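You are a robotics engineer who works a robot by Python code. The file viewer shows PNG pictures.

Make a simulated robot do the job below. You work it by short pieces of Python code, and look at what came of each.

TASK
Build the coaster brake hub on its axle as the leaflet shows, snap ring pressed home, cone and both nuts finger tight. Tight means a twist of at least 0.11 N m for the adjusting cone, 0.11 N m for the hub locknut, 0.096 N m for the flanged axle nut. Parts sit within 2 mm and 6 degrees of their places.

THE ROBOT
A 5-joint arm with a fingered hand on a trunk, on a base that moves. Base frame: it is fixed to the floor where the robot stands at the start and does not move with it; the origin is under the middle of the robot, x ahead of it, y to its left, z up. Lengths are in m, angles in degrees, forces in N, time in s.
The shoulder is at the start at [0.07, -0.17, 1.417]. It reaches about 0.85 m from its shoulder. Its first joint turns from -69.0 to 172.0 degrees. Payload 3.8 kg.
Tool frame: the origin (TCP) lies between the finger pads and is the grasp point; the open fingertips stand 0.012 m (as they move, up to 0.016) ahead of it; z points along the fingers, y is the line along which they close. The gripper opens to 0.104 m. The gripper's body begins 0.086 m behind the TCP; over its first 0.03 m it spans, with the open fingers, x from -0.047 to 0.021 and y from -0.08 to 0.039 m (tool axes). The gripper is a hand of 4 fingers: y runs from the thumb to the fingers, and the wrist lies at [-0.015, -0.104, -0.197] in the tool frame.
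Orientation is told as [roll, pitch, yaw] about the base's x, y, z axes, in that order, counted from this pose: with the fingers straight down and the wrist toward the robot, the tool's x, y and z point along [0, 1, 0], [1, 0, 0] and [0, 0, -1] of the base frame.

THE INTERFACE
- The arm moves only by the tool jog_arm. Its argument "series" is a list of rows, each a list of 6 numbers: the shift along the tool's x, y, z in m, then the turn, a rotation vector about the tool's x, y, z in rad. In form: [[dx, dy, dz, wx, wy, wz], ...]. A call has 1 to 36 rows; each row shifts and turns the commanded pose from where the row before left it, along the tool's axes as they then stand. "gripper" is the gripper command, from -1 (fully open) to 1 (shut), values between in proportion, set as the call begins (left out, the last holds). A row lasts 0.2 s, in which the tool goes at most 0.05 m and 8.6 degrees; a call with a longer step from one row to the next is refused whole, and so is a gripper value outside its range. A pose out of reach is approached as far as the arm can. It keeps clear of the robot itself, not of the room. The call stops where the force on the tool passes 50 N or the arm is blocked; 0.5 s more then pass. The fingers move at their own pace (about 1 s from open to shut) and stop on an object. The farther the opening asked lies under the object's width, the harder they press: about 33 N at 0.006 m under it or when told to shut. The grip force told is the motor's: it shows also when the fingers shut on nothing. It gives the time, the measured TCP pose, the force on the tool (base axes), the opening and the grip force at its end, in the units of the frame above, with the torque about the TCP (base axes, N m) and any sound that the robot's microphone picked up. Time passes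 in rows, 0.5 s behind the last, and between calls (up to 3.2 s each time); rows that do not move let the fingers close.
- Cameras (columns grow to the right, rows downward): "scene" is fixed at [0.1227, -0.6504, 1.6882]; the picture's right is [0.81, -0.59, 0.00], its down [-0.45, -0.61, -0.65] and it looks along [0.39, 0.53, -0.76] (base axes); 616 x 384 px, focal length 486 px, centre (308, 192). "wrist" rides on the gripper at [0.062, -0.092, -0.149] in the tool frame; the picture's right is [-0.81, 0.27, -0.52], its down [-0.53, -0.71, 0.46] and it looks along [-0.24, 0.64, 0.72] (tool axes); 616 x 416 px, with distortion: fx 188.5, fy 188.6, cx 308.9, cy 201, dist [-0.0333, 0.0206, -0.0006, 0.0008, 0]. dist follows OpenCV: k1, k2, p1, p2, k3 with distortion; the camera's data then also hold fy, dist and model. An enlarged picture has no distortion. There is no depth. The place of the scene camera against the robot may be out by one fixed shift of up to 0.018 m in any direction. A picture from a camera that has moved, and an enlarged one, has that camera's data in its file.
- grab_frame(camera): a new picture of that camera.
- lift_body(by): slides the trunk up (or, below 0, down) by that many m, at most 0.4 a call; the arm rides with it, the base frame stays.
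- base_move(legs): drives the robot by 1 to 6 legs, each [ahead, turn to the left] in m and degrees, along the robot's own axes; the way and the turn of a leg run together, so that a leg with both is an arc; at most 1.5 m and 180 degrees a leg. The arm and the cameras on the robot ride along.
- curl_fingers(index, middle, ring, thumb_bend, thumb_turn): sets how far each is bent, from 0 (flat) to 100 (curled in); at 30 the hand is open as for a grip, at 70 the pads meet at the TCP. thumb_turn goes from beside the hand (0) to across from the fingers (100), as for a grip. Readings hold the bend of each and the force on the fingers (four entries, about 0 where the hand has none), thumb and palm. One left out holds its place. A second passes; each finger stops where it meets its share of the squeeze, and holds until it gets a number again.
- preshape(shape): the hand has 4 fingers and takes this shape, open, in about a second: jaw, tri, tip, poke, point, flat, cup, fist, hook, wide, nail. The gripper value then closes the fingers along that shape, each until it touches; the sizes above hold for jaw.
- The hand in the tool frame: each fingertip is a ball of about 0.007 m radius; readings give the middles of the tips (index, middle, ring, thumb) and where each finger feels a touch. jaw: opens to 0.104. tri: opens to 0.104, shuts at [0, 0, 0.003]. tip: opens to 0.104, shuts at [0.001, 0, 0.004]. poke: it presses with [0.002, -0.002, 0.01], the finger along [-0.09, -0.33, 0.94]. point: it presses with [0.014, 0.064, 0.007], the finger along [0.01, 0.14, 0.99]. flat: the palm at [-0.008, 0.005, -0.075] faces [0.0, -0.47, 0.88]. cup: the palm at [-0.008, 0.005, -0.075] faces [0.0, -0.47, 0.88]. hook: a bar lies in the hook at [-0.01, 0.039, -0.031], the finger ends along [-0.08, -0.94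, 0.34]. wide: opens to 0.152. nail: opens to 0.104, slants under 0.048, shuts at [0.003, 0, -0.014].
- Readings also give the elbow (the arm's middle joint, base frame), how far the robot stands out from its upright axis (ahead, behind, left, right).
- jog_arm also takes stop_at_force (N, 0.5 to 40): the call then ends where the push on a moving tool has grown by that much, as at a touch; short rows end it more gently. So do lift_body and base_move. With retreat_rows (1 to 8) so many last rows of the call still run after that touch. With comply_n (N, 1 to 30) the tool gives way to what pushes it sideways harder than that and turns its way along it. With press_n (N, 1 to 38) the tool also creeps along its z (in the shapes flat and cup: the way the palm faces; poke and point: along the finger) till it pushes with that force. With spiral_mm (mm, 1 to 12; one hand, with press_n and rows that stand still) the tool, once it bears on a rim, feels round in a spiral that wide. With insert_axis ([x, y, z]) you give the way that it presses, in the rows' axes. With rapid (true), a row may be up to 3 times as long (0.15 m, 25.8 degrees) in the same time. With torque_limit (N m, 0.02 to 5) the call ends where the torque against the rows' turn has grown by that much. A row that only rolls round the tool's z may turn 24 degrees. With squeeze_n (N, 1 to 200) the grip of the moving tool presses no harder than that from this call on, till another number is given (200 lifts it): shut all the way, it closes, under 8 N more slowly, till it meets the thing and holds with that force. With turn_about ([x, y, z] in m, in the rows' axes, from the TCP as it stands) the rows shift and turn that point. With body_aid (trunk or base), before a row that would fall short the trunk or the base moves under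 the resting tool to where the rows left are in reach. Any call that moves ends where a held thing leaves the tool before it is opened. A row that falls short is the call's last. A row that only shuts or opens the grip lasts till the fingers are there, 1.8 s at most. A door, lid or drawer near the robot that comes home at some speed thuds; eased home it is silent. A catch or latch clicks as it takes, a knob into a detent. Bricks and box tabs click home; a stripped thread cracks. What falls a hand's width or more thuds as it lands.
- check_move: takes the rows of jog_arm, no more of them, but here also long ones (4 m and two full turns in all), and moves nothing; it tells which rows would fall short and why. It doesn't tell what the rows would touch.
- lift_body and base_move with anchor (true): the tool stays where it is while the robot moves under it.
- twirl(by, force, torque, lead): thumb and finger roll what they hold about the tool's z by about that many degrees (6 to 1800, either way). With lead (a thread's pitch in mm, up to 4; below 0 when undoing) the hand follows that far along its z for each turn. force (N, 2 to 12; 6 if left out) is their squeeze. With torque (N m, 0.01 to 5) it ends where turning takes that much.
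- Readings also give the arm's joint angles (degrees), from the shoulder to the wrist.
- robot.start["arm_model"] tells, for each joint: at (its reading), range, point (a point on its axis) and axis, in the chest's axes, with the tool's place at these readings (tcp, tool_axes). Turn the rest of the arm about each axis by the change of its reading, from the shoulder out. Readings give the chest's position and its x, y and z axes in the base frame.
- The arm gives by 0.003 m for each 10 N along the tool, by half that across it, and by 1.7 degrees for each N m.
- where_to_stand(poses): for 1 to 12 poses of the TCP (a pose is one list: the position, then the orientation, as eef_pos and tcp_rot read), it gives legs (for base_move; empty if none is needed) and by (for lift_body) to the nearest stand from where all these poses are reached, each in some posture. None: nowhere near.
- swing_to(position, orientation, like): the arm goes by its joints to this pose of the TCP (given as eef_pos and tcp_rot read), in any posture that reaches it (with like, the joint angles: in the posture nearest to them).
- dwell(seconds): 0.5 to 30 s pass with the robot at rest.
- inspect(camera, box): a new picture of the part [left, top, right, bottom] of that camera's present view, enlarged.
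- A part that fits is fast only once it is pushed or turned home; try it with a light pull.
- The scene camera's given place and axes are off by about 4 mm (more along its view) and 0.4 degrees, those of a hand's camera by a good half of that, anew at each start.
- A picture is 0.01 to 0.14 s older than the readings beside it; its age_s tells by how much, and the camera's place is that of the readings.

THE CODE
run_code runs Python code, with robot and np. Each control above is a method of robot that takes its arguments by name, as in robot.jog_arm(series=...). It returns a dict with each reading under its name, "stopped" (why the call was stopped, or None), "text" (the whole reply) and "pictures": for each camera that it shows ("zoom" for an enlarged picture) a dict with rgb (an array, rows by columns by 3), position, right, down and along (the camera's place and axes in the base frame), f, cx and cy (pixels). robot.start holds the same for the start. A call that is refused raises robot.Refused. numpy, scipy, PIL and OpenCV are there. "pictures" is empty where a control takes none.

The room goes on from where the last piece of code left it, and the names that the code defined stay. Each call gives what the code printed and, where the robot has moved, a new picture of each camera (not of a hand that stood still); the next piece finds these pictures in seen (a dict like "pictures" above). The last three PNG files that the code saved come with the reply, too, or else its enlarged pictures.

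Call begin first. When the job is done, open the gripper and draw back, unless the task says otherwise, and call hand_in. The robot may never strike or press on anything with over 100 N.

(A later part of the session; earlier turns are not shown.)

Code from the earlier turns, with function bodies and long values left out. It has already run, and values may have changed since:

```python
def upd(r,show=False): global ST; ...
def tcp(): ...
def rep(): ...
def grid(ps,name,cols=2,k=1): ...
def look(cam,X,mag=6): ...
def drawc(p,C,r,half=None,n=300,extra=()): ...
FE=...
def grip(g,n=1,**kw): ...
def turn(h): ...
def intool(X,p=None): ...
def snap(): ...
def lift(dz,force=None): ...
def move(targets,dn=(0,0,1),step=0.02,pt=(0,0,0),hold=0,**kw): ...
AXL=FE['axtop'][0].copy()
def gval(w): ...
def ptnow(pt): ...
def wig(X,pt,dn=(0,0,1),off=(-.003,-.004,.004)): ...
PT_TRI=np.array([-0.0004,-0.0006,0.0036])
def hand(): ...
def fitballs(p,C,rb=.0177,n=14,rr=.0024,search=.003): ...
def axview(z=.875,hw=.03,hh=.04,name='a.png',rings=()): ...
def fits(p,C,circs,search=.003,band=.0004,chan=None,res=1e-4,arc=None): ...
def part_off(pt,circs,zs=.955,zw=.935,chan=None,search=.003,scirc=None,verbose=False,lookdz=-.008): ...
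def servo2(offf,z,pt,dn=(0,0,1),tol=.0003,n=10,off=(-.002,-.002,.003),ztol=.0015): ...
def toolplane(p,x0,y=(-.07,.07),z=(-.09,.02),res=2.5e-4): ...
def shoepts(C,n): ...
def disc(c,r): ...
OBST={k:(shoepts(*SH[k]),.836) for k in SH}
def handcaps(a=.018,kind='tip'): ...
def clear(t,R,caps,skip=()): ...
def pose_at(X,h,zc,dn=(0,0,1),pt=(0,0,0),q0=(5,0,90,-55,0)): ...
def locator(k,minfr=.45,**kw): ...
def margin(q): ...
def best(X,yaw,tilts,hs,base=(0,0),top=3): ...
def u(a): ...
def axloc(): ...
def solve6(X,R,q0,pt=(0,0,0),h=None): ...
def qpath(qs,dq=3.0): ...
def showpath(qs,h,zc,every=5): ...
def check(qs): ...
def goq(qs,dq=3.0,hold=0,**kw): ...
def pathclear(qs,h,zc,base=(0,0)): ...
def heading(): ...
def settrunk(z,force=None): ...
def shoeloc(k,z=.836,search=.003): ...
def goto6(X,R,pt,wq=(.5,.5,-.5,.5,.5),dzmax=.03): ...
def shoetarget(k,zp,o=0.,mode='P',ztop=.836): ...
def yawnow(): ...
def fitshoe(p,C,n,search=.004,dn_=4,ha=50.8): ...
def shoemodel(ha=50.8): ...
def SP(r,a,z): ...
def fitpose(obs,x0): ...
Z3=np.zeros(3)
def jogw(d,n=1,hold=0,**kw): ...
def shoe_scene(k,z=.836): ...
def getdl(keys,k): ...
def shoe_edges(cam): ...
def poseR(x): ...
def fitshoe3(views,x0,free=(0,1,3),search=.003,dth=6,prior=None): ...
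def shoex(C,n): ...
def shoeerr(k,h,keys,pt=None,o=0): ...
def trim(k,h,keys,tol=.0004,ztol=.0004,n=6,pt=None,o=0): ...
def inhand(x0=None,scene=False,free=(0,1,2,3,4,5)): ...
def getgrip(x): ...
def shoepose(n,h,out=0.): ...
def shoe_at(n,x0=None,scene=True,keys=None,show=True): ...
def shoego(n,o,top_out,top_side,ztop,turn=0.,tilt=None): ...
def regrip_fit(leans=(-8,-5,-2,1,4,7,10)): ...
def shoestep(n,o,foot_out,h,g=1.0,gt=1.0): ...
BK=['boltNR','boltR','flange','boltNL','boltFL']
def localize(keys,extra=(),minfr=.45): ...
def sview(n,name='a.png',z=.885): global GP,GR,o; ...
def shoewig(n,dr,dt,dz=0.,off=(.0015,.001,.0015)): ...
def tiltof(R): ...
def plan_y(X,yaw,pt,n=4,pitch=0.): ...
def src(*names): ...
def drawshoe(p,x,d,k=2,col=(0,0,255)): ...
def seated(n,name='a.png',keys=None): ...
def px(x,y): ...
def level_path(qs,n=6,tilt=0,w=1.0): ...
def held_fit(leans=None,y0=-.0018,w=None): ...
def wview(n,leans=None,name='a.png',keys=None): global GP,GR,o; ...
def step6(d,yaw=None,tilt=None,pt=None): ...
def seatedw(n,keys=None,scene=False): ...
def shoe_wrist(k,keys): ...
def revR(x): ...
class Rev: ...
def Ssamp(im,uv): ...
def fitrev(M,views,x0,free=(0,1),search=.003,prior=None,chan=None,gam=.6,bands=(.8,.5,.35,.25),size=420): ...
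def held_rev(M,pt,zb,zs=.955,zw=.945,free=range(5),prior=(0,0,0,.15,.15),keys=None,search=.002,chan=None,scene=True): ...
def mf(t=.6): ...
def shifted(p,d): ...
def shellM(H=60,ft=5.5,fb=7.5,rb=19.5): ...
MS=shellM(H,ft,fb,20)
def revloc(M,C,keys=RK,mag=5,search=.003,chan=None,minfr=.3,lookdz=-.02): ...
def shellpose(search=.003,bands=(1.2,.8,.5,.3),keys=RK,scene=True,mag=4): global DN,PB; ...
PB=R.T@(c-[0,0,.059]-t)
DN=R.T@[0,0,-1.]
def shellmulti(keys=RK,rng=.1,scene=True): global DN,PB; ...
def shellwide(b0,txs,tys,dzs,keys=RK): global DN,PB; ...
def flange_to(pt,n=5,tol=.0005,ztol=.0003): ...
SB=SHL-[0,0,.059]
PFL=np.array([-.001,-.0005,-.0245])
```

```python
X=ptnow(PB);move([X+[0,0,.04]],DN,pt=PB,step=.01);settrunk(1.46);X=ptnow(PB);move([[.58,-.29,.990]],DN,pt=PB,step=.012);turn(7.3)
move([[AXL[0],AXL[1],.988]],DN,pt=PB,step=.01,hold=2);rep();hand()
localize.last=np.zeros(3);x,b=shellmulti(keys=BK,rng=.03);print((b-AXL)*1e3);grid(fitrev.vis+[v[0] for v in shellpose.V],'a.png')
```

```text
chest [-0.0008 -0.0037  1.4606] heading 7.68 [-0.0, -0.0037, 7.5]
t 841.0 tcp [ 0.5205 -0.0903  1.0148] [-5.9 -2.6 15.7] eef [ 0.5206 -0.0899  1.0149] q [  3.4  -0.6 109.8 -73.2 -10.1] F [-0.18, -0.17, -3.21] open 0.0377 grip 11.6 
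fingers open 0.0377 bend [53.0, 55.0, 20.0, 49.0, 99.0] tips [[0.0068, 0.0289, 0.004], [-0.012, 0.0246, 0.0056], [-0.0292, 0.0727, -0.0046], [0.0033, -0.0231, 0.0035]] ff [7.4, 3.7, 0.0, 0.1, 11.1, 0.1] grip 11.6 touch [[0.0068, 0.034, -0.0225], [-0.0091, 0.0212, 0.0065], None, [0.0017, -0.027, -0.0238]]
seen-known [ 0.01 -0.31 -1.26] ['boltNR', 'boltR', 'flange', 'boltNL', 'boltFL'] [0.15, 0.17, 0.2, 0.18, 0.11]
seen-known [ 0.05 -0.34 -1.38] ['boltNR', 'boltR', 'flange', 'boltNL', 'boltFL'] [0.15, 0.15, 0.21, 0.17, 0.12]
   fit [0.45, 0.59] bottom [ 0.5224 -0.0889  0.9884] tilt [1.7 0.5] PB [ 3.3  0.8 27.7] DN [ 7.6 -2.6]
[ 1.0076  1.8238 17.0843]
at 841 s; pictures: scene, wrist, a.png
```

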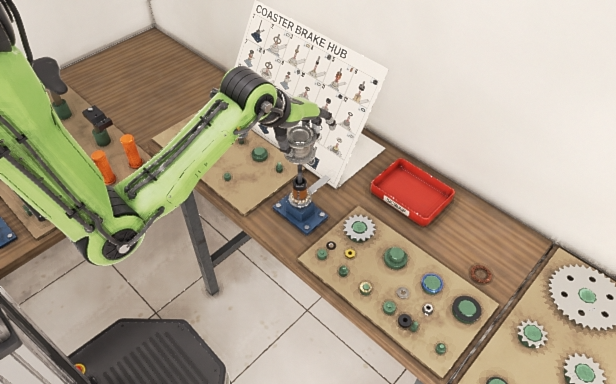

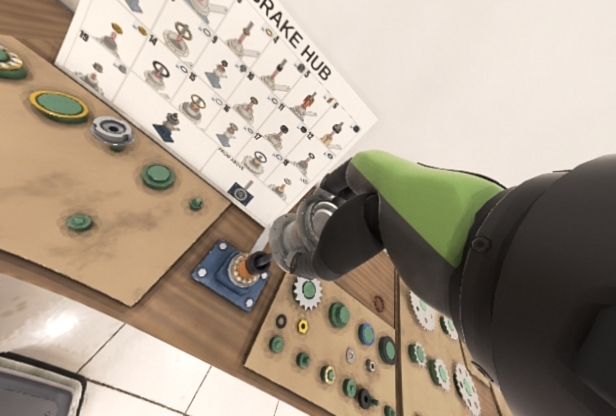

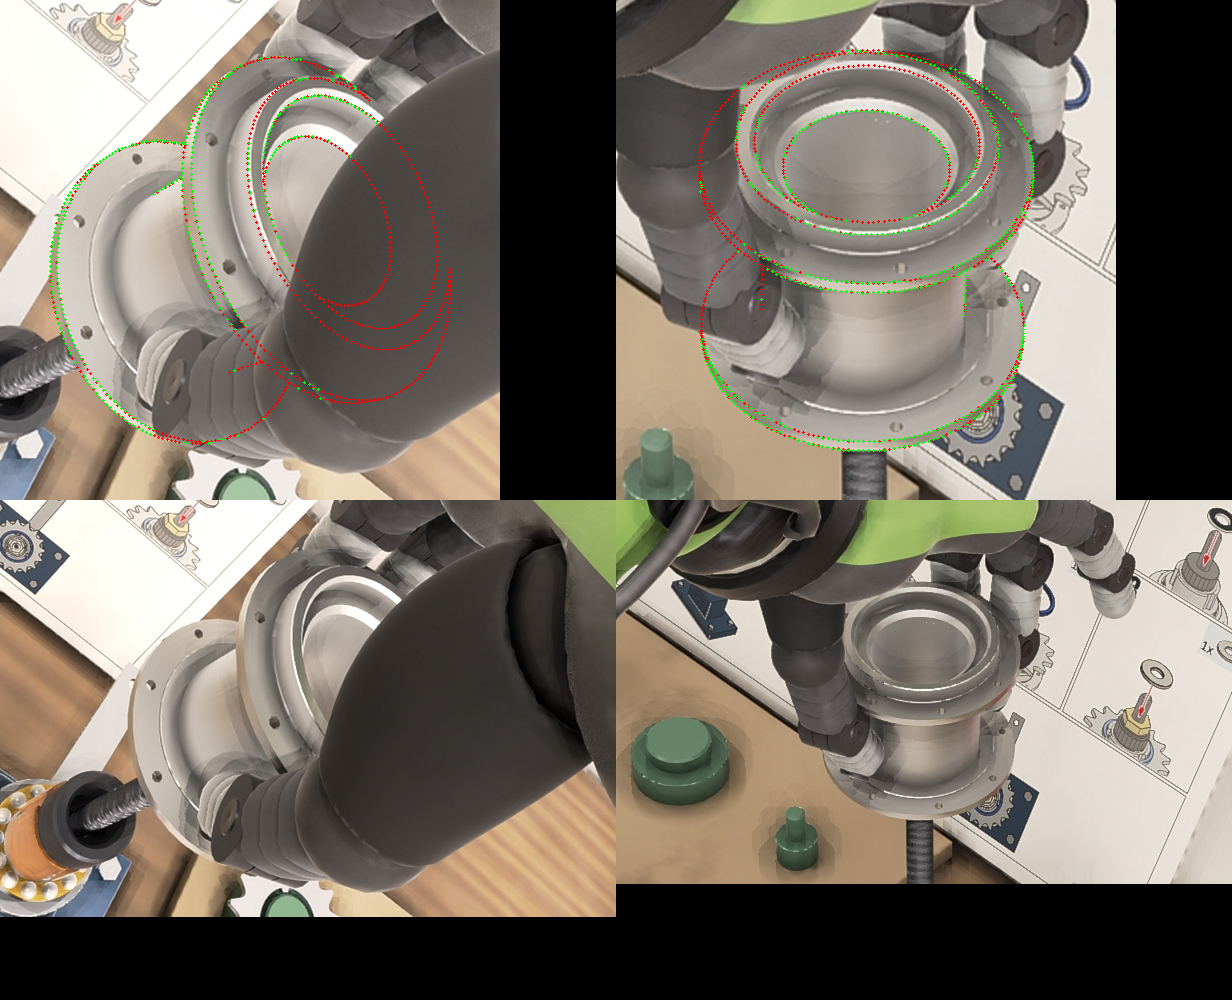

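```python
def shell_servo(zb,n=6,tol=.00035,keys=None):
    global x,b
    for i in range(n+1):
        x,b=shellpose(search=.001,keys=keys or BK);ent=b+revR(x)@[0,0,.007];e=np.r_[(AXL-ent)[:2],zb-b[2]];print('   err',(e*1e3).round(2))
        if (np.hypot(*e[:2])<tol and abs(e[2])<.0015 and np.degrees(np.hypot(*x[3:]))<.6) or i==n: return e
        g=1 if np.linalg.norm(e)>.001 else .65;pe=PB-.007*DN
        wig(ptnow(pe)+e*g,pe,DN,off=(-.0012,-.0012,.002))
move([ptnow(PB)+(AXL-b)*[1,1,0]],DN,pt=PB,hold=1);lift(.917-b[2],3);rep()
shell_servo(.917);hand();grid(fitrev.vis+[v[0] for v in shellpose.V],'a.png')
```

```text
t 846.6 tcp [ 0.5186 -0.0919  0.944 ] [-7.6 -2.6 17.9] eef [ 0.5195 -0.0909  0.9444] q [  3.   -0.7 110.4 -73.1 -12.8] F [0.0, 0.4, -2.5] open 0.0377 grip 10.8 
seen-known [-0.45 -0.97 -0.99] ['boltNR', 'flange', 'boltNL', 'boltFL'] [0.09, 0.26, 0.12, 0.19]
   fit [0.45, 0.55] bottom [ 0.5211 -0.0904  0.9174] tilt [0.5 0.1] PB [ 3.6  0.8 27.5] DN [ 8.  -2.6]
   err [ 0.28 -0.33 -0.37]
seen-known [ 0.19 -0.89 -0.52] ['boltNR', 'flange', 'boltNL', 'boltFL'] [0.13, 0.23, 0.2, 0.13]
   fit [0.45, 0.56] bottom [ 0.5213 -0.0909  0.9164] tilt [-0.1  0.1] PB [ 3.6  1.  27.7] DN [ 8.  -2.7]
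   err [0.04 0.16 0.56]
fingers open 0.0377 bend [53.0, 55.0, 20.0, 49.0, 99.0] tips [[0.0068, 0.0289, 0.004], [-0.012, 0.0246, 0.0056], [-0.0292, 0.0727, -0.0046], [0.0033, -0.0231, 0.0035]] ff [7.3, 3.6, 0.1, 0.0, 10.9, 0.1] grip 10.6 touch [[0.007, 0.0344, -0.0225], [-0.0091, 0.0204, 0.0057], None, [0.0022, -0.027, -0.0241]]
at 847 s; pictures: scene, wrist, a.png
```

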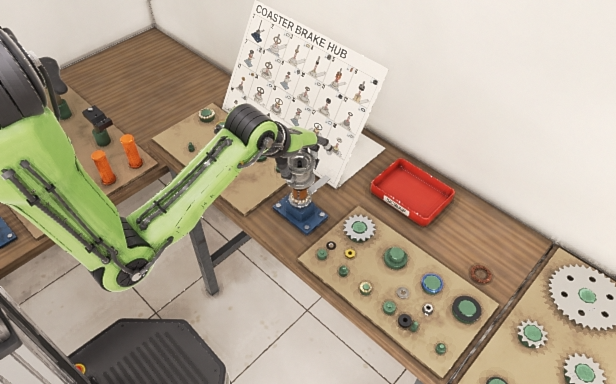

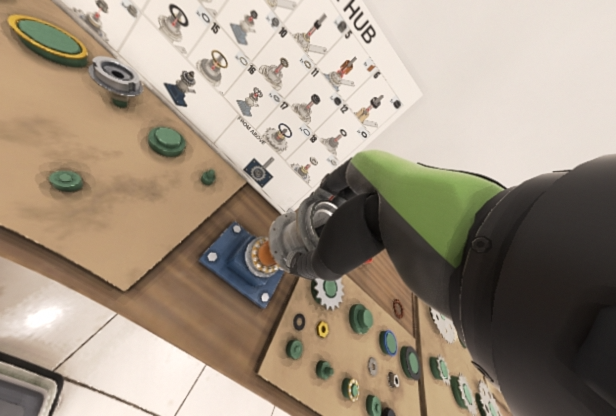

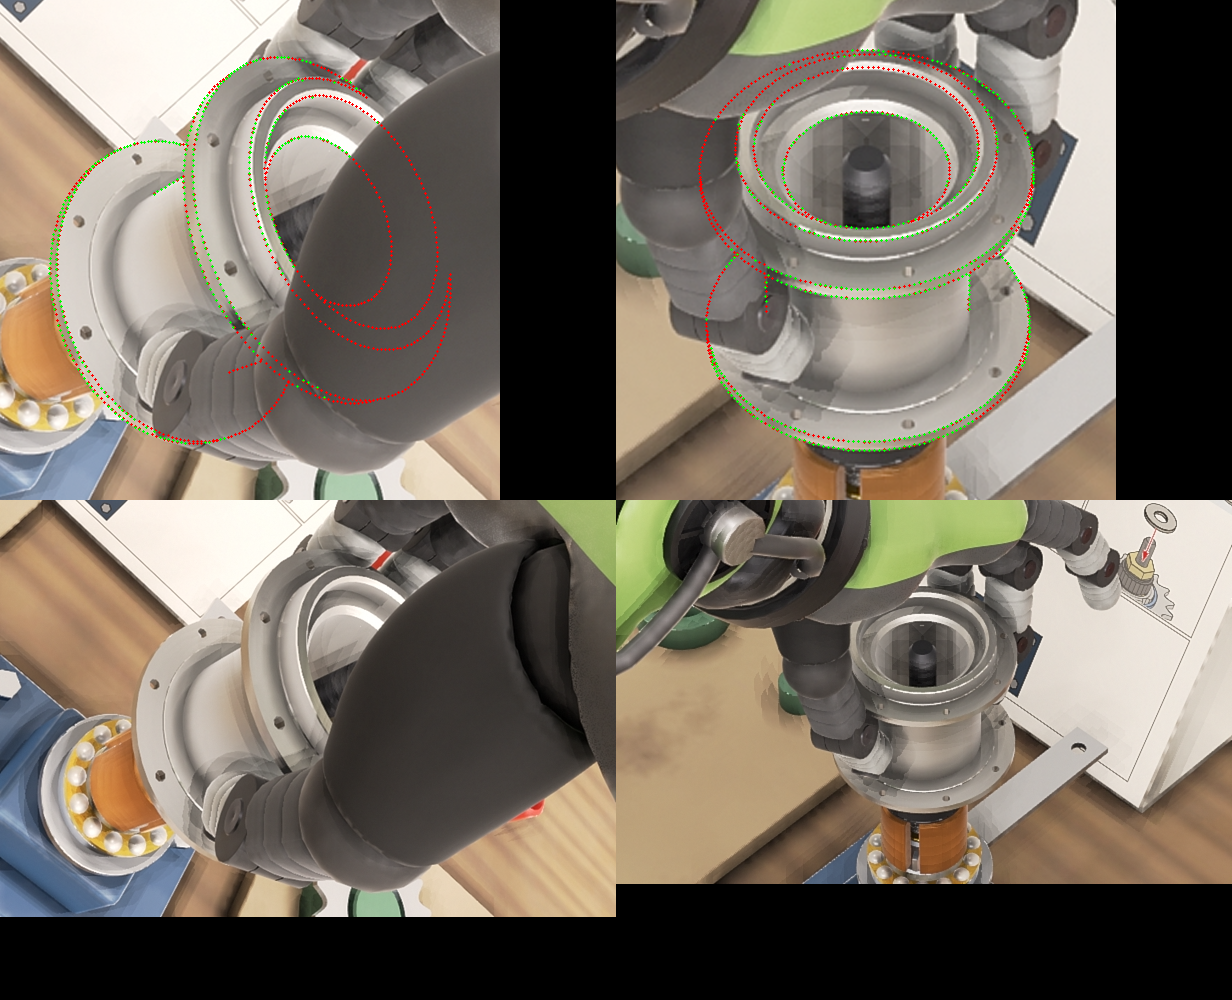

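```python
r=lift(.892-b[2],2.5);print(r['stopped'],mf());x,b=shellpose(search=.001,keys=['boltNR','boltNL','boltFL']);print((b-AXL)*1e3)
s=look('scene',AXL*[1,1,0]+[0,0,.88]);grid(fitrev.vis+[shellpose.V[0][0],s],'a.png')
```

```text
None [ 0.01  0.05 -3.19]
seen-known [ 0.08  0.45 -1.59] ['boltNR', 'boltNL', 'boltFL'] [0.07, 0.11, 0.07]
   fit [0.45, 0.54] bottom [ 0.5211 -0.0907  0.8928] tilt [0.2 0.1] PB [ 3.7  0.9 27.6] DN [ 8.2 -2.6]
[ -0.2649   0.0564 -78.5072]
at 850 s; pictures: scene, wrist, a.png
```

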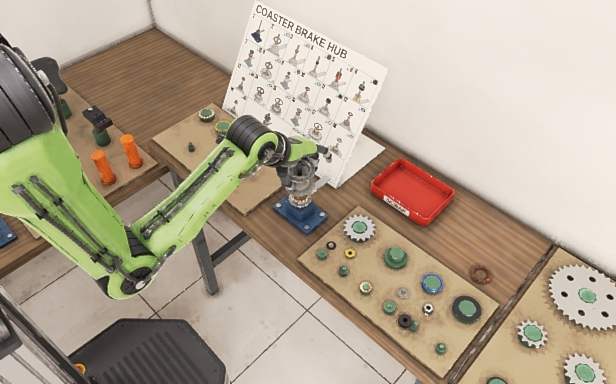

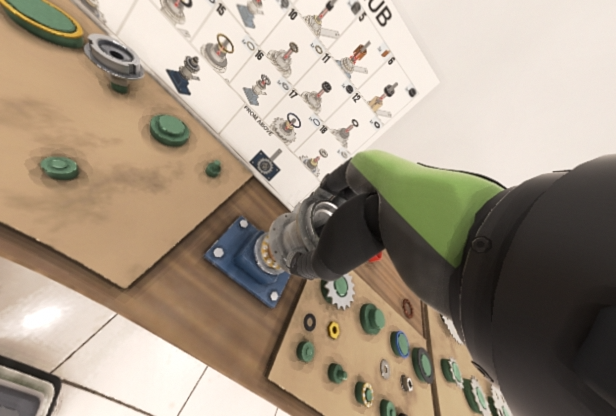

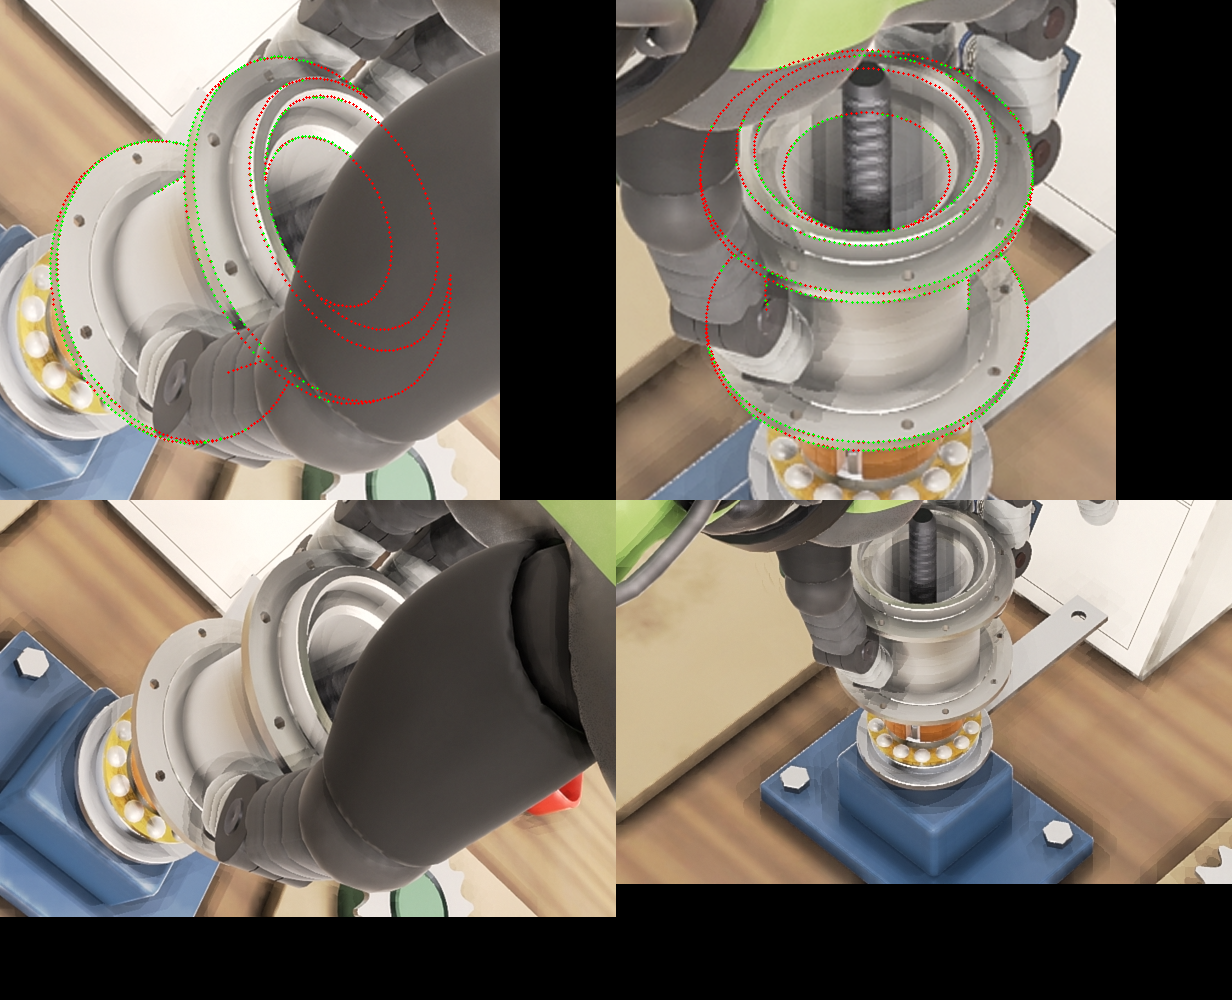

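```python
K3=['boltNR','boltNL','boltFL']
r=lift(.878-b[2],2.5);print(r['stopped'],mf());x,b=shellpose(search=.001,keys=K3);print((b-AXL)*1e3)
if not r['stopped']:
    r=lift(.860-b[2],2.5);print(r['stopped'],mf());hand();x,b=shellpose(search=.001,keys=K3);print((b-AXL)*1e3,intool(AXL+shellpose.dl)*1e3)
s=look('scene',AXL*[1,1,0]+[0,0,.88]);grid(fitrev.vis+[shellpose.V[0][0],s],'a.png')
```

```text
None [ 0.08  0.09 -3.04]
seen-known [ 0.01  0.02 -1.08] ['boltNR', 'boltNL', 'boltFL'] [0.02, 0.09, 0.07]
   fit [0.45, 0.49] bottom [ 0.5209 -0.0904  0.8779] tilt [0.4 0.3] PB [ 3.8  0.9 27.7] DN [ 8.4 -2.6]
[ -0.4758   0.3051 -93.4139]
the force on the tool changed by as much as was asked; the commanded pose is now the measured one [ 0.58  0.89 -1.72]
fingers open 0.0377 bend [53.0, 55.0, 20.0, 49.0, 99.0] tips [[0.0068, 0.0289, 0.004], [-0.012, 0.0246, 0.0056], [-0.0292, 0.0727, -0.0046], [0.0033, -0.0231, 0.0035]] ff [7.2, 3.7, 0.0, 0.1, 10.9, 1.7] grip 11.6 touch [[0.0068, 0.0337, -0.0217], [-0.009, 0.0207, 0.0055], None, [0.0018, -0.0272, -0.0231]]
seen-known [-1.05  0.24 -1.09] ['boltNR', 'boltNL', 'boltFL'] [0.14, 0.11, 0.15]
   fit [0.45, 0.52] bottom [ 0.5216 -0.0907  0.865 ] tilt [0.4 0.4] PB [ 3.9  1.  27.8] DN [ 8.5 -2.6]
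[   0.2531    0.0826 -106.3041] [-11.0778   5.0609 -77.3625]
at 854 s; pictures: scene, wrist, a.png
```

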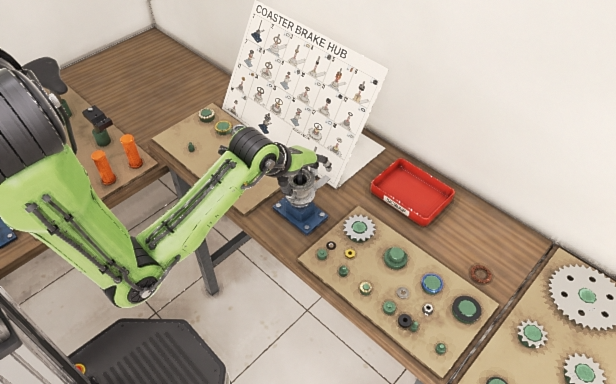

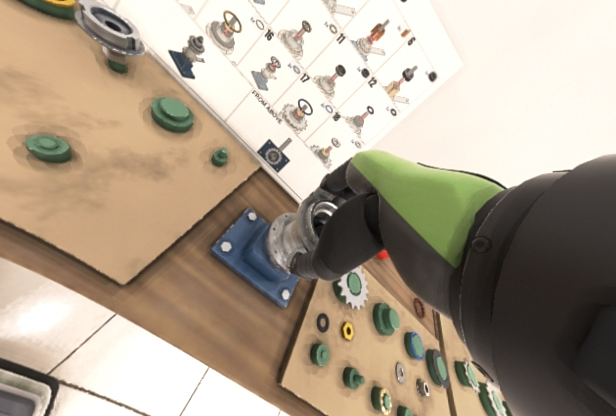

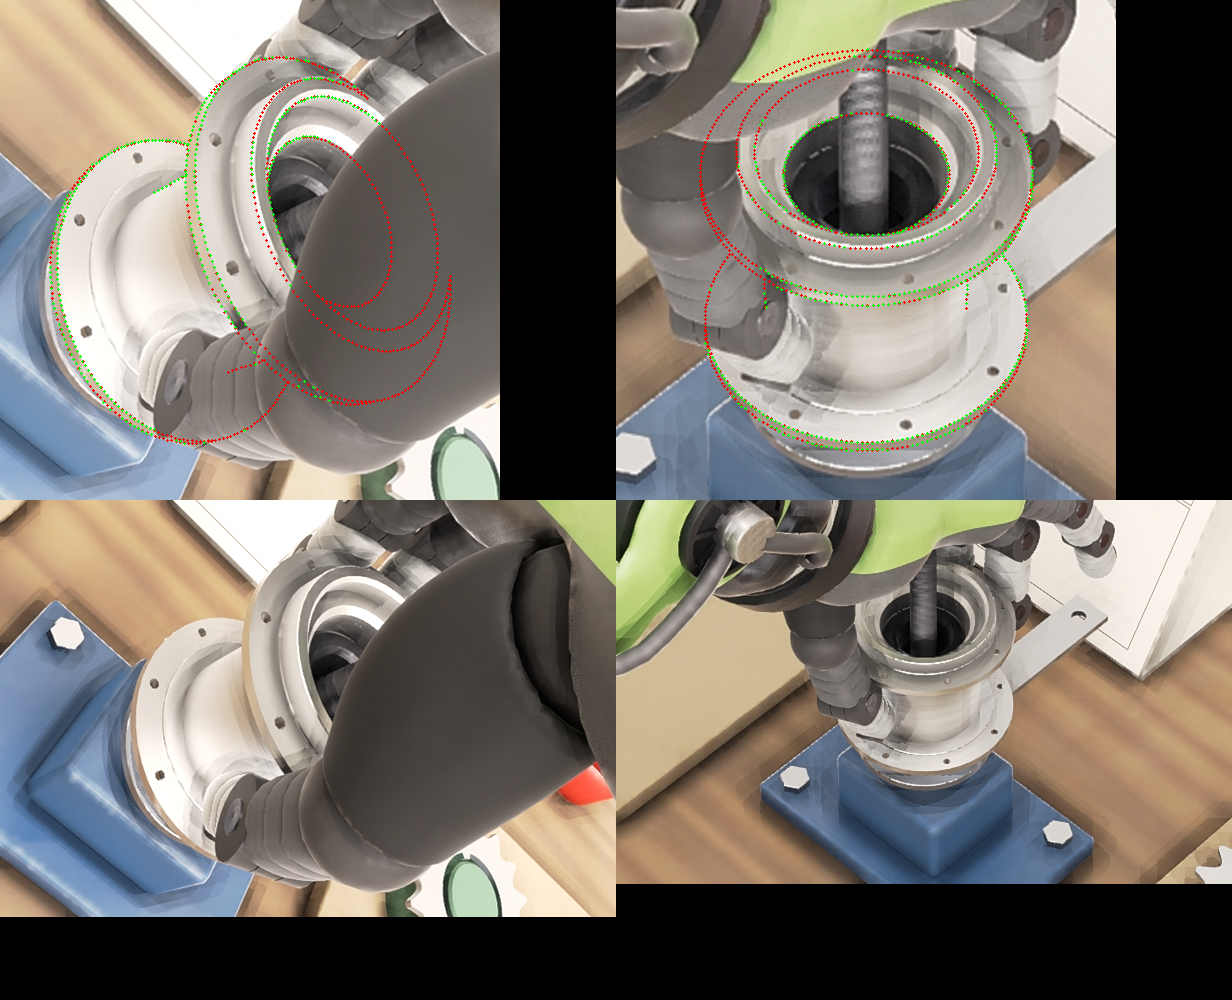

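```python
upd(robot.curl_fingers(index=51,middle=53,thumb_bend=50));mf(.5);hand()
upd(robot.curl_fingers(index=47,middle=47,thumb_bend=46));mf(.5);hand()
upd(robot.curl_fingers(index=38,middle=38,thumb_bend=38));mf(1);hand()
lift(.004);lift(.05,3);lift(.06,3);rep()
dl=localize(K3);V=[(look('wrist',AXL*[1,1,0]+[0,0,.895],5),dl),(look('scene',AXL*[1,1,0]+[0,0,.895]),Z3)];B=[]
for z in (.917,.919,.921,.923):
    x=fitrev(MS,V,np.r_[AXL[:2],z,0,0],free=range(5),search=.001,size=500);B.append((sum(fitrev.fr),x))
x=fitrev(MS,V,max(B,key=lambda a:a[0])[1],free=range(5),search=0,size=500);print((x[:2]-AXL[:2])*1e3,x[2],np.degrees(x[3:]),fitrev.fr)
grid(fitrev.vis+[v[0] for v in V],'a.png')
```

```text
fingers open 0.0496 bend [53.0, 54.0, 20.0, 49.0, 100.0] tips [[0.0066, 0.03, 0.004], [-0.0117, 0.0272, 0.0044], [-0.0292, 0.0727, -0.0046], [0.0003, -0.0342, 0.0033]] ff [0.7, 0.0, 0.0, 0.1, 0.0, 1.6] grip 1.7 touch [[0.0053, 0.0324, -0.0188], None, None, None]
fingers open 0.0617 bend [47.0, 47.0, 20.0, 45.0, 100.0] tips [[0.0063, 0.0372, 0.0034], [-0.0105, 0.0368, 0.0036], [-0.0292, 0.0727, -0.0046], [-0.0018, -0.0391, 0.0029]] ff [0.1, 0.1, 0.0, 0.1, 0.1, 1.4] grip 0.7 touch None
fingers open 0.0813 bend [39.0, 38.0, 20.0, 39.0, 99.0] tips [[0.0061, 0.047, 0.0036], [-0.011, 0.0483, 0.0038], [-0.0292, 0.0727, -0.0046], [-0.0025, -0.0491, 0.0032]] ff [0.1, 0.0, 0.0, 0.0, 0.1, 1.5] grip 1.0 touch None
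t 867.9 tcp [ 0.5185 -0.0905  1.0058] [-8.  -2.6 18.5] eef [ 0.519  -0.091   1.0067] q [  3.2  -0.8 110.4 -73.3 -13.6] F [0.3, 0.5, -0.7] open 0.0824 grip 0.1 
seen-known [-0.8   0.68 -1.4 ] ['boltNR', 'boltNL', 'boltFL'] [0.08, 0.08, 0.02]
[-0.2496 -0.9328] 0.9210131632965208 [ 0.0073 -0.0146] [0.61, 0.69]
at 868 s; pictures: scene, wrist, a.png
```

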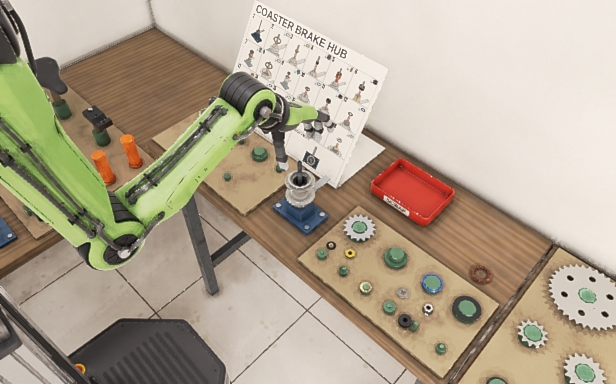

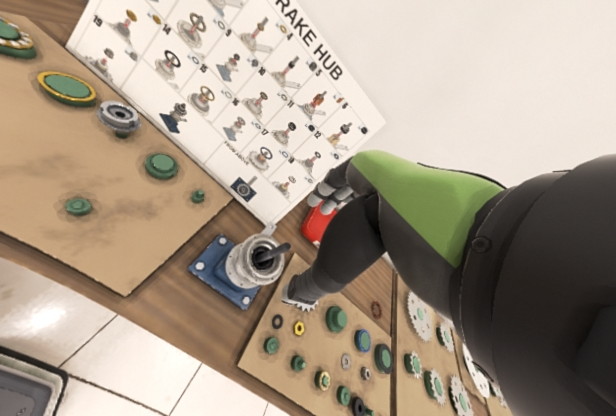

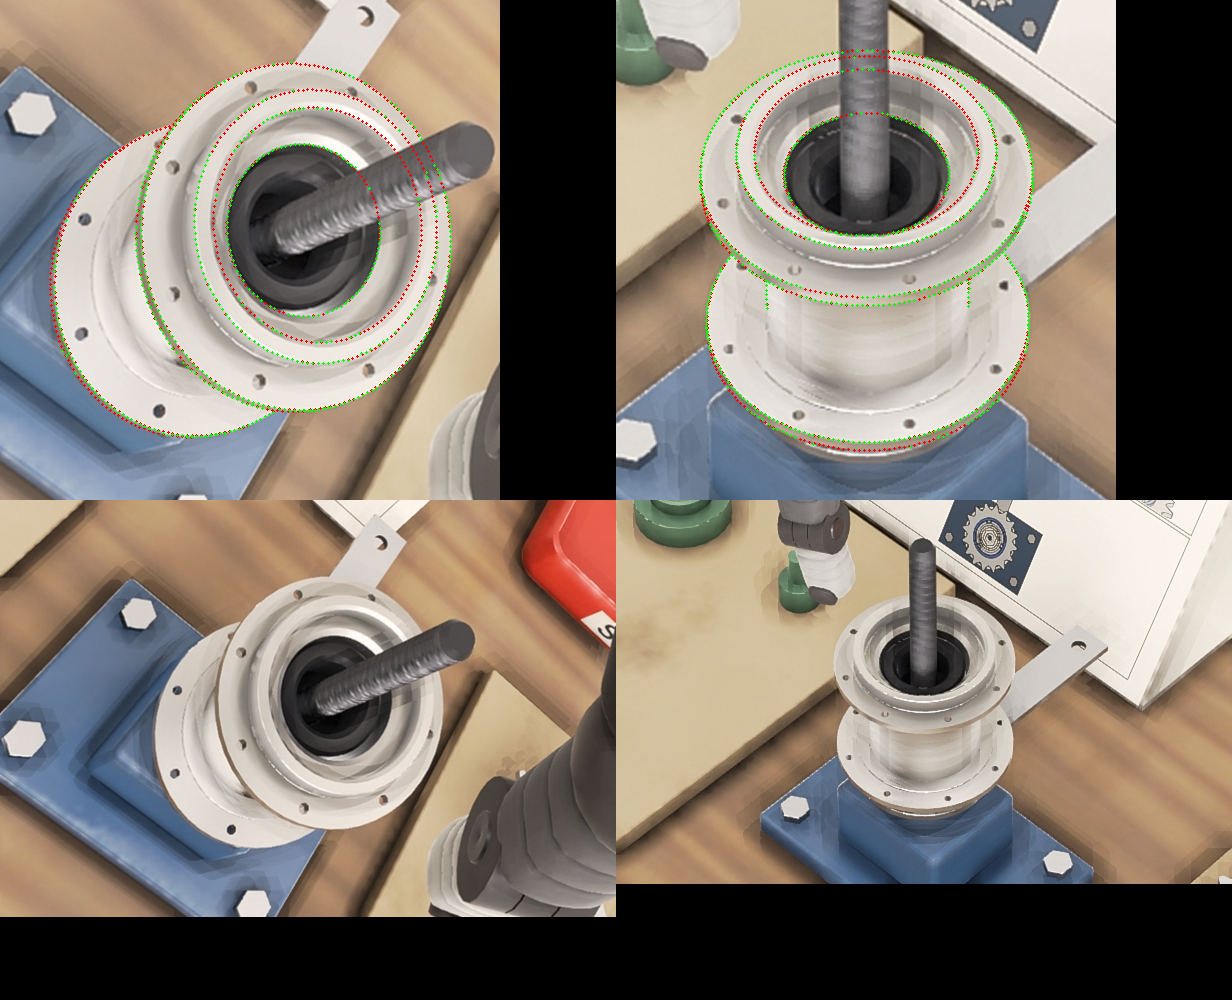

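```python
SHX=x.copy();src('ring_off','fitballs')
for k in ('shoeA','shoeB','clutch'): OBST.pop(k,None)
def hplane(C): return float(np.degrees(np.arctan2(C[1],C[0])+np.arcsin(.1565/np.hypot(C[0],C[1]))))
upd(robot.preshape(shape='tri'));grip(gval(.052),1,squeeze_n=6)
move([[AXL[0],AXL[1],1.02]],pt=PT_TRI);C=FE['ret1'][0];turn(hplane(C));move([[C[0],C[1],1.0]],pt=PT_TRI);settrunk(1.38);move([[C[0],C[1],.87]],pt=PT_TRI,hold=1);rep()
print(clear(np.array([C[0],C[1],.8286]),tcp()[1],handcaps(.033,'tri'),skip=('ret1',)))
L=locator('ret1');c=L();print(c,L.fr,L.r);grid([L.w,look('scene',C) or L.w,drawc(L.w,c,L.r,.025,400)],'a.png')
```

```text
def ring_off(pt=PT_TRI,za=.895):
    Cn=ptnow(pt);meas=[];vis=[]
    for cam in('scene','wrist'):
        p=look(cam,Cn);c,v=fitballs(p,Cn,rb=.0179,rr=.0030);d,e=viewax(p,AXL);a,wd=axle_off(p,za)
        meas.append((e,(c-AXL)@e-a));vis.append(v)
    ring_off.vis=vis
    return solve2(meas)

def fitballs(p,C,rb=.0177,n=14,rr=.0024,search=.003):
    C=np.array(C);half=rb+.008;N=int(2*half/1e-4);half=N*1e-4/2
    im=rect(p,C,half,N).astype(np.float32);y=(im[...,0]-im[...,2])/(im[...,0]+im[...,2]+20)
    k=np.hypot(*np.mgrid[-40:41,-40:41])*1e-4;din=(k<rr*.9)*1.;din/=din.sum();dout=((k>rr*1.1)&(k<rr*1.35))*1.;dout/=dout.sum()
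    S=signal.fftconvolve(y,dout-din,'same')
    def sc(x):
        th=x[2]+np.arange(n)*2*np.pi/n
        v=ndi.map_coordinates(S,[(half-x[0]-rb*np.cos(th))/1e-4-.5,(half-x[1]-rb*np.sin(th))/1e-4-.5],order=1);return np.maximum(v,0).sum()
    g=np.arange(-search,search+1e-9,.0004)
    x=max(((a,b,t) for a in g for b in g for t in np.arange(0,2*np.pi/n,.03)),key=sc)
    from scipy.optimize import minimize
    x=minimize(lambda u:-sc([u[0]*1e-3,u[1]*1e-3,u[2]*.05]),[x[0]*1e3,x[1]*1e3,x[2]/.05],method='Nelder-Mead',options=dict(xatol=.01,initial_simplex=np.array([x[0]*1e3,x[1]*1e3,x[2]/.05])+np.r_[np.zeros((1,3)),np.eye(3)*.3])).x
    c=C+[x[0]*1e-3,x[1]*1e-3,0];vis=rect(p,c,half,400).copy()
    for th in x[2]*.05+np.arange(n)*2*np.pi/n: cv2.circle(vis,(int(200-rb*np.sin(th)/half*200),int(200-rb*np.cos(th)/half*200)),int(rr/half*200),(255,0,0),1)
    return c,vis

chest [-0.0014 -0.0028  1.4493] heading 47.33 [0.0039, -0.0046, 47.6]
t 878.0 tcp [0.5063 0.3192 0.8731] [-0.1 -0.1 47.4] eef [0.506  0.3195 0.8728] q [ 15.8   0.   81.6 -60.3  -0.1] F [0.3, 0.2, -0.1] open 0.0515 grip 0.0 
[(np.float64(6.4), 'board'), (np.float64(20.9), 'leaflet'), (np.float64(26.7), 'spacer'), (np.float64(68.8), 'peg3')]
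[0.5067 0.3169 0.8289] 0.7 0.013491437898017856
at 878 s; pictures: scene, wrist, a.png
```

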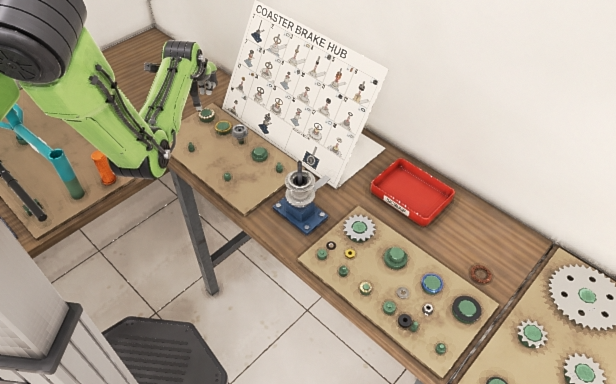

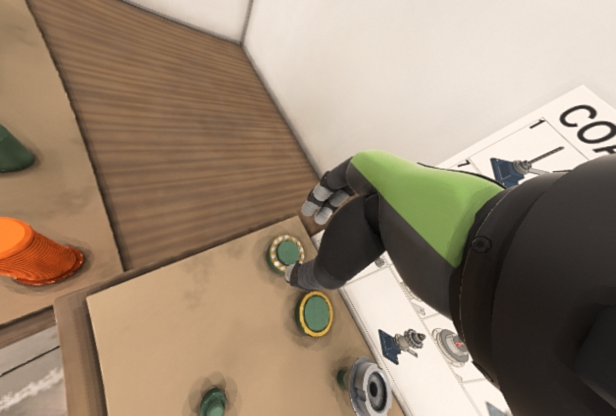

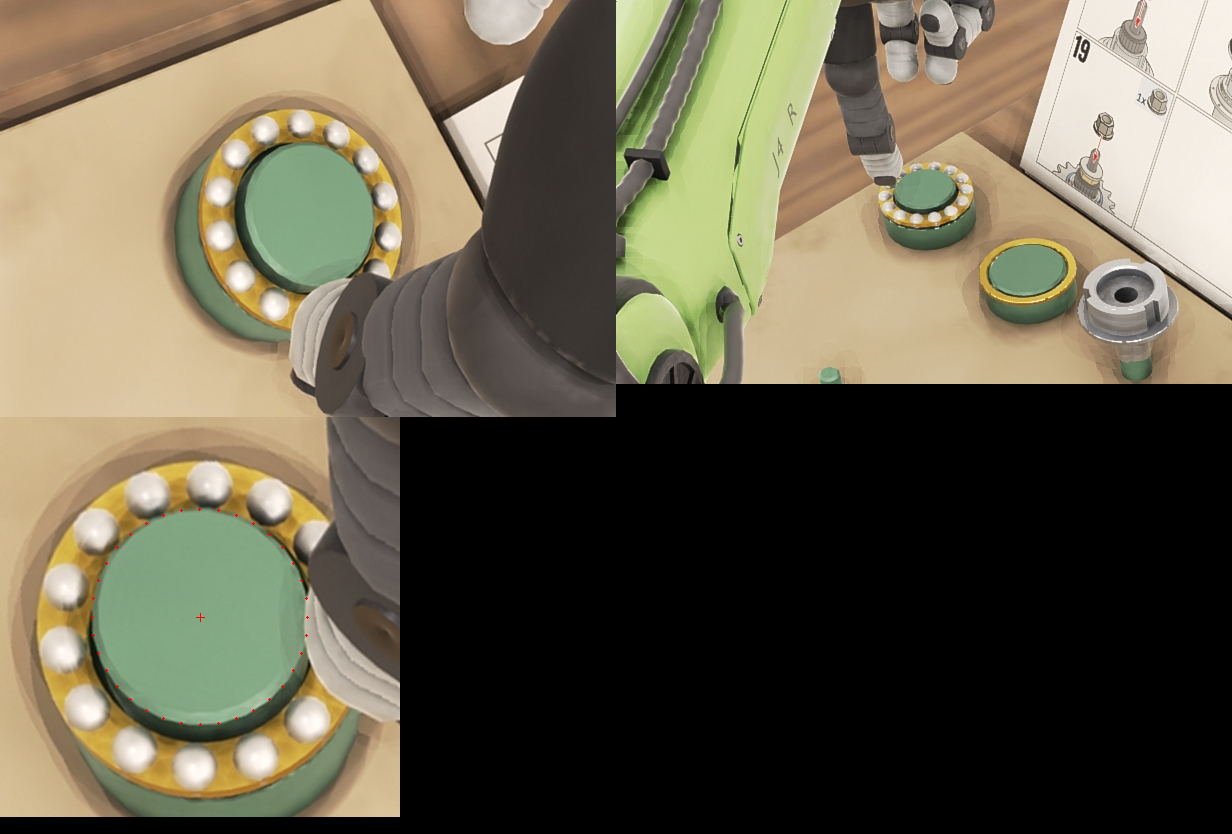

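```python
def dlloc(C,keys):
    def f():
        f.dl=localize(keys);return np.array(C)+f.dl
    return f
def servo3(locf,dz,pt,n=5,tol=.0005,ztol=.0005,dn=(0,0,1),off=(-.0015,-.0015,.002)):
    for i in range(n+1):
        e=locf()+[0,0,dz]-ptnow(pt);print('   err',(e*1e3).round(2))
        if (np.hypot(*e[:2])<tol and abs(e[2])<ztol) or i==n: return e
        wig(ptnow(pt)+e*(1 if np.linalg.norm(e)>.002 else .7),pt,dn,off)
C=np.array([.5065,.318,.825]);L=dlloc(C,['ret1','driver','ret2'])
servo3(L,.018,PT_TRI,n=2,ztol=.001)
X=L();move([X],pt=PT_TRI,step=.006,hold=1,stop_at_force=4);servo3(L,0,PT_TRI,n=4);rep()
w=look('wrist',C);c,v=fitballs(w,C+L.dl,rb=.0179,rr=.003);print((c-ptnow(PT_TRI))*1e3);grid([w,v,look('scene',C)],'a.png')
```

```text
seen-known [ 0.37 -1.08 -0.49] ['ret1', 'driver'] [0.11, 0.1]
   err [  0.63  -1.53 -26.96]
seen-known [-0.91 -1.51 -1.47] ['ret1', 'driver'] [0.05, 0.07]
   err [-0.93 -0.94 -0.41]
seen-known [-0.68 -1.18 -1.39] ['ret1', 'driver'] [0.08, 0.08]
   err [ 0.41  0.51 -0.17]
seen-known [-0.67 -1.19 -1.39] ['ret1', 'driver'] [0.08, 0.08]
seen-known [-0.73 -0.9  -0.94] ['ret1', 'driver'] [0.11, 0.11]
   err [-0.03  1.09  0.29]
seen-known [-0.58 -1.56 -1.52] ['ret1', 'driver'] [0.03, 0.03]
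   err [-0.22 -0.51  0.64]
seen-known [-0.64 -1.76 -1.67] ['ret1', 'driver'] [0.08, 0.08]
   err [-0.63 -0.8  -0.38]
seen-known [-0.68 -1.46 -1.4 ] ['ret1', 'driver'] [0.07, 0.07]
   err [-0.16  0.04  0.56]
seen-known [-0.54 -1.61 -1.31] ['ret1', 'driver'] [0.09, 0.08]
   err [ 0.42  0.06 -0.86]
t 884.5 tcp [0.5056 0.317  0.8281] [ 0.1 -0.2 47. ] eef [0.5059 0.317  0.8307] q [ 15.8   0.1  72.5 -51.1   0.3] F [-0.6, 0.8, 0.9] open 0.0515 grip 0.1 
[ 1.8251  0.5123 -0.8564]
at 885 s; pictures: scene, wrist, a.png
```

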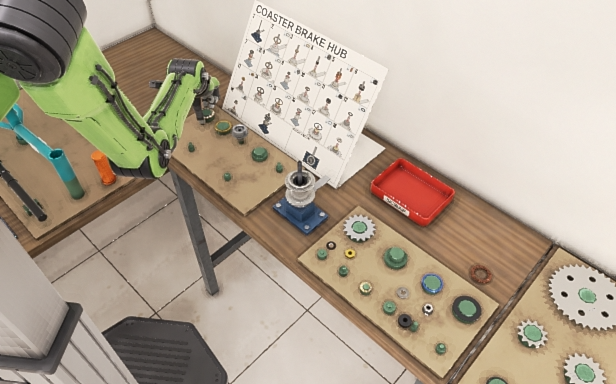

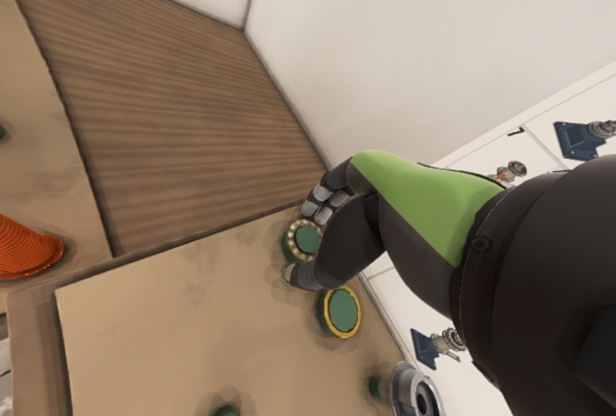

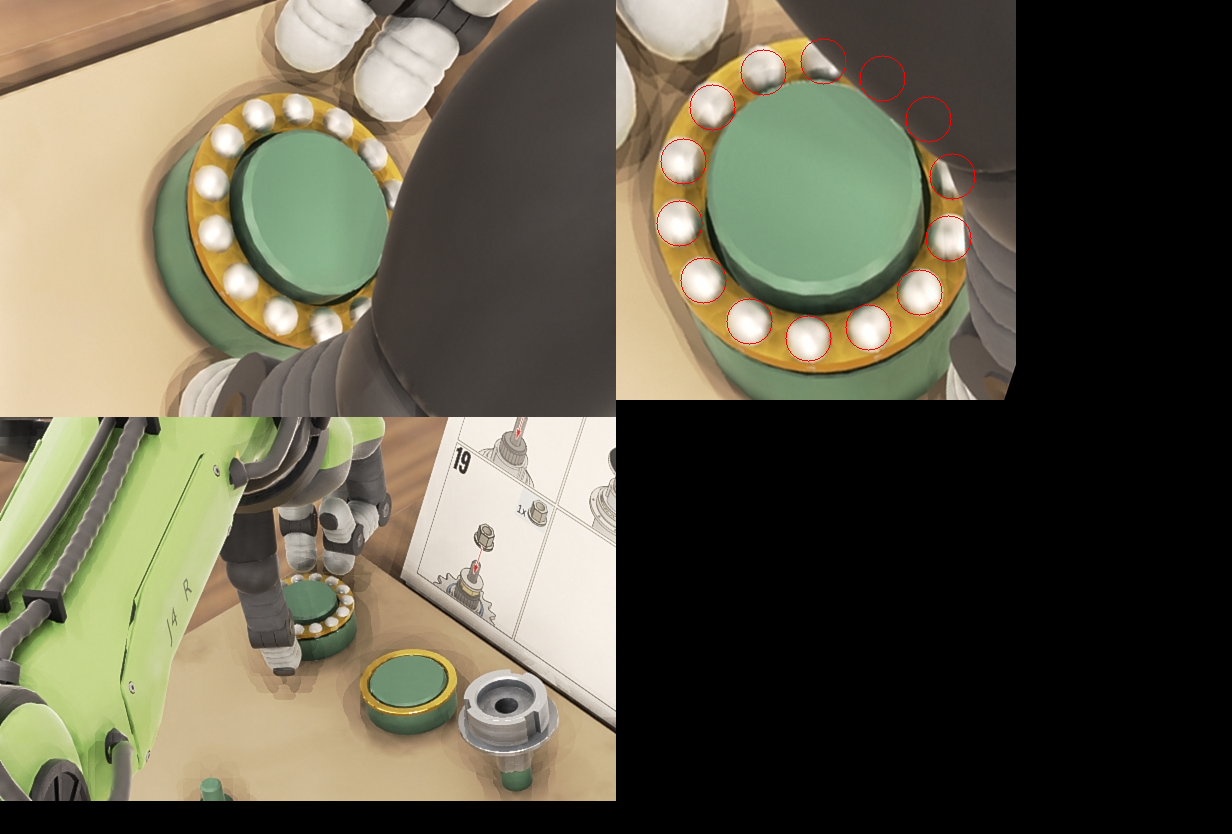

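```python
lift(-.0008);print((L()-ptnow(PT_TRI))*1e3)
grip(1,3,squeeze_n=6);hand()
X=ptnow(PT_TRI);move([X+[0,0,.014]],pt=PT_TRI,step=.004,hold=1);hand();rep()
grid([look('wrist',ptnow(PT_TRI)),look('scene',C)],'a.png')
```

```text
seen-known [ 0.34 -1.52 -0.66] ['ret1', 'driver'] [0.14, 0.13]
[ 0.4895  0.1168 -0.6382]
tri open 0.0377 bend [57.0, 56.0, 99.0, 54.0, 100.0] tips [[0.0091, 0.0242, 0.0037], [-0.0084, 0.025, 0.0036], [-0.0247, -0.0072, -0.0608], [-0.0002, -0.0257, 0.0027]] ff [1.8, 2.3, 0.0, 0.0, 4.1, 0.0] grip 3.7 touch [[0.0076, 0.0193, 0.004], [-0.007, 0.0206, 0.0036], None, [0.0008, -0.0198, 0.0027]]
tri open 0.0366 bend [57.0, 56.0, 100.0, 55.0, 100.0] tips [[0.0091, 0.0242, 0.0037], [-0.0084, 0.025, 0.0036], [-0.025, -0.0052, -0.0637], [-0.0001, -0.0271, 0.0022]] ff [2.4, 2.3, 0.0, 0.0, 4.5, 0.1] grip 4.6 touch [[0.0071, 0.0196, 0.0042], [-0.0078, 0.0202, 0.0048], None, [0.0, -0.0208, 0.0025]]
t 888.1 tcp [0.5066 0.3173 0.8419] [ 0.1 -0.3 47. ] eef [0.5061 0.3165 0.8424] q [ 15.5   0.1  76.2 -54.4   0.3] F [-0.1, -0.1, 0.1] open 0.0366 grip 4.6
at 888 s; pictures: scene, wrist, a.png
```

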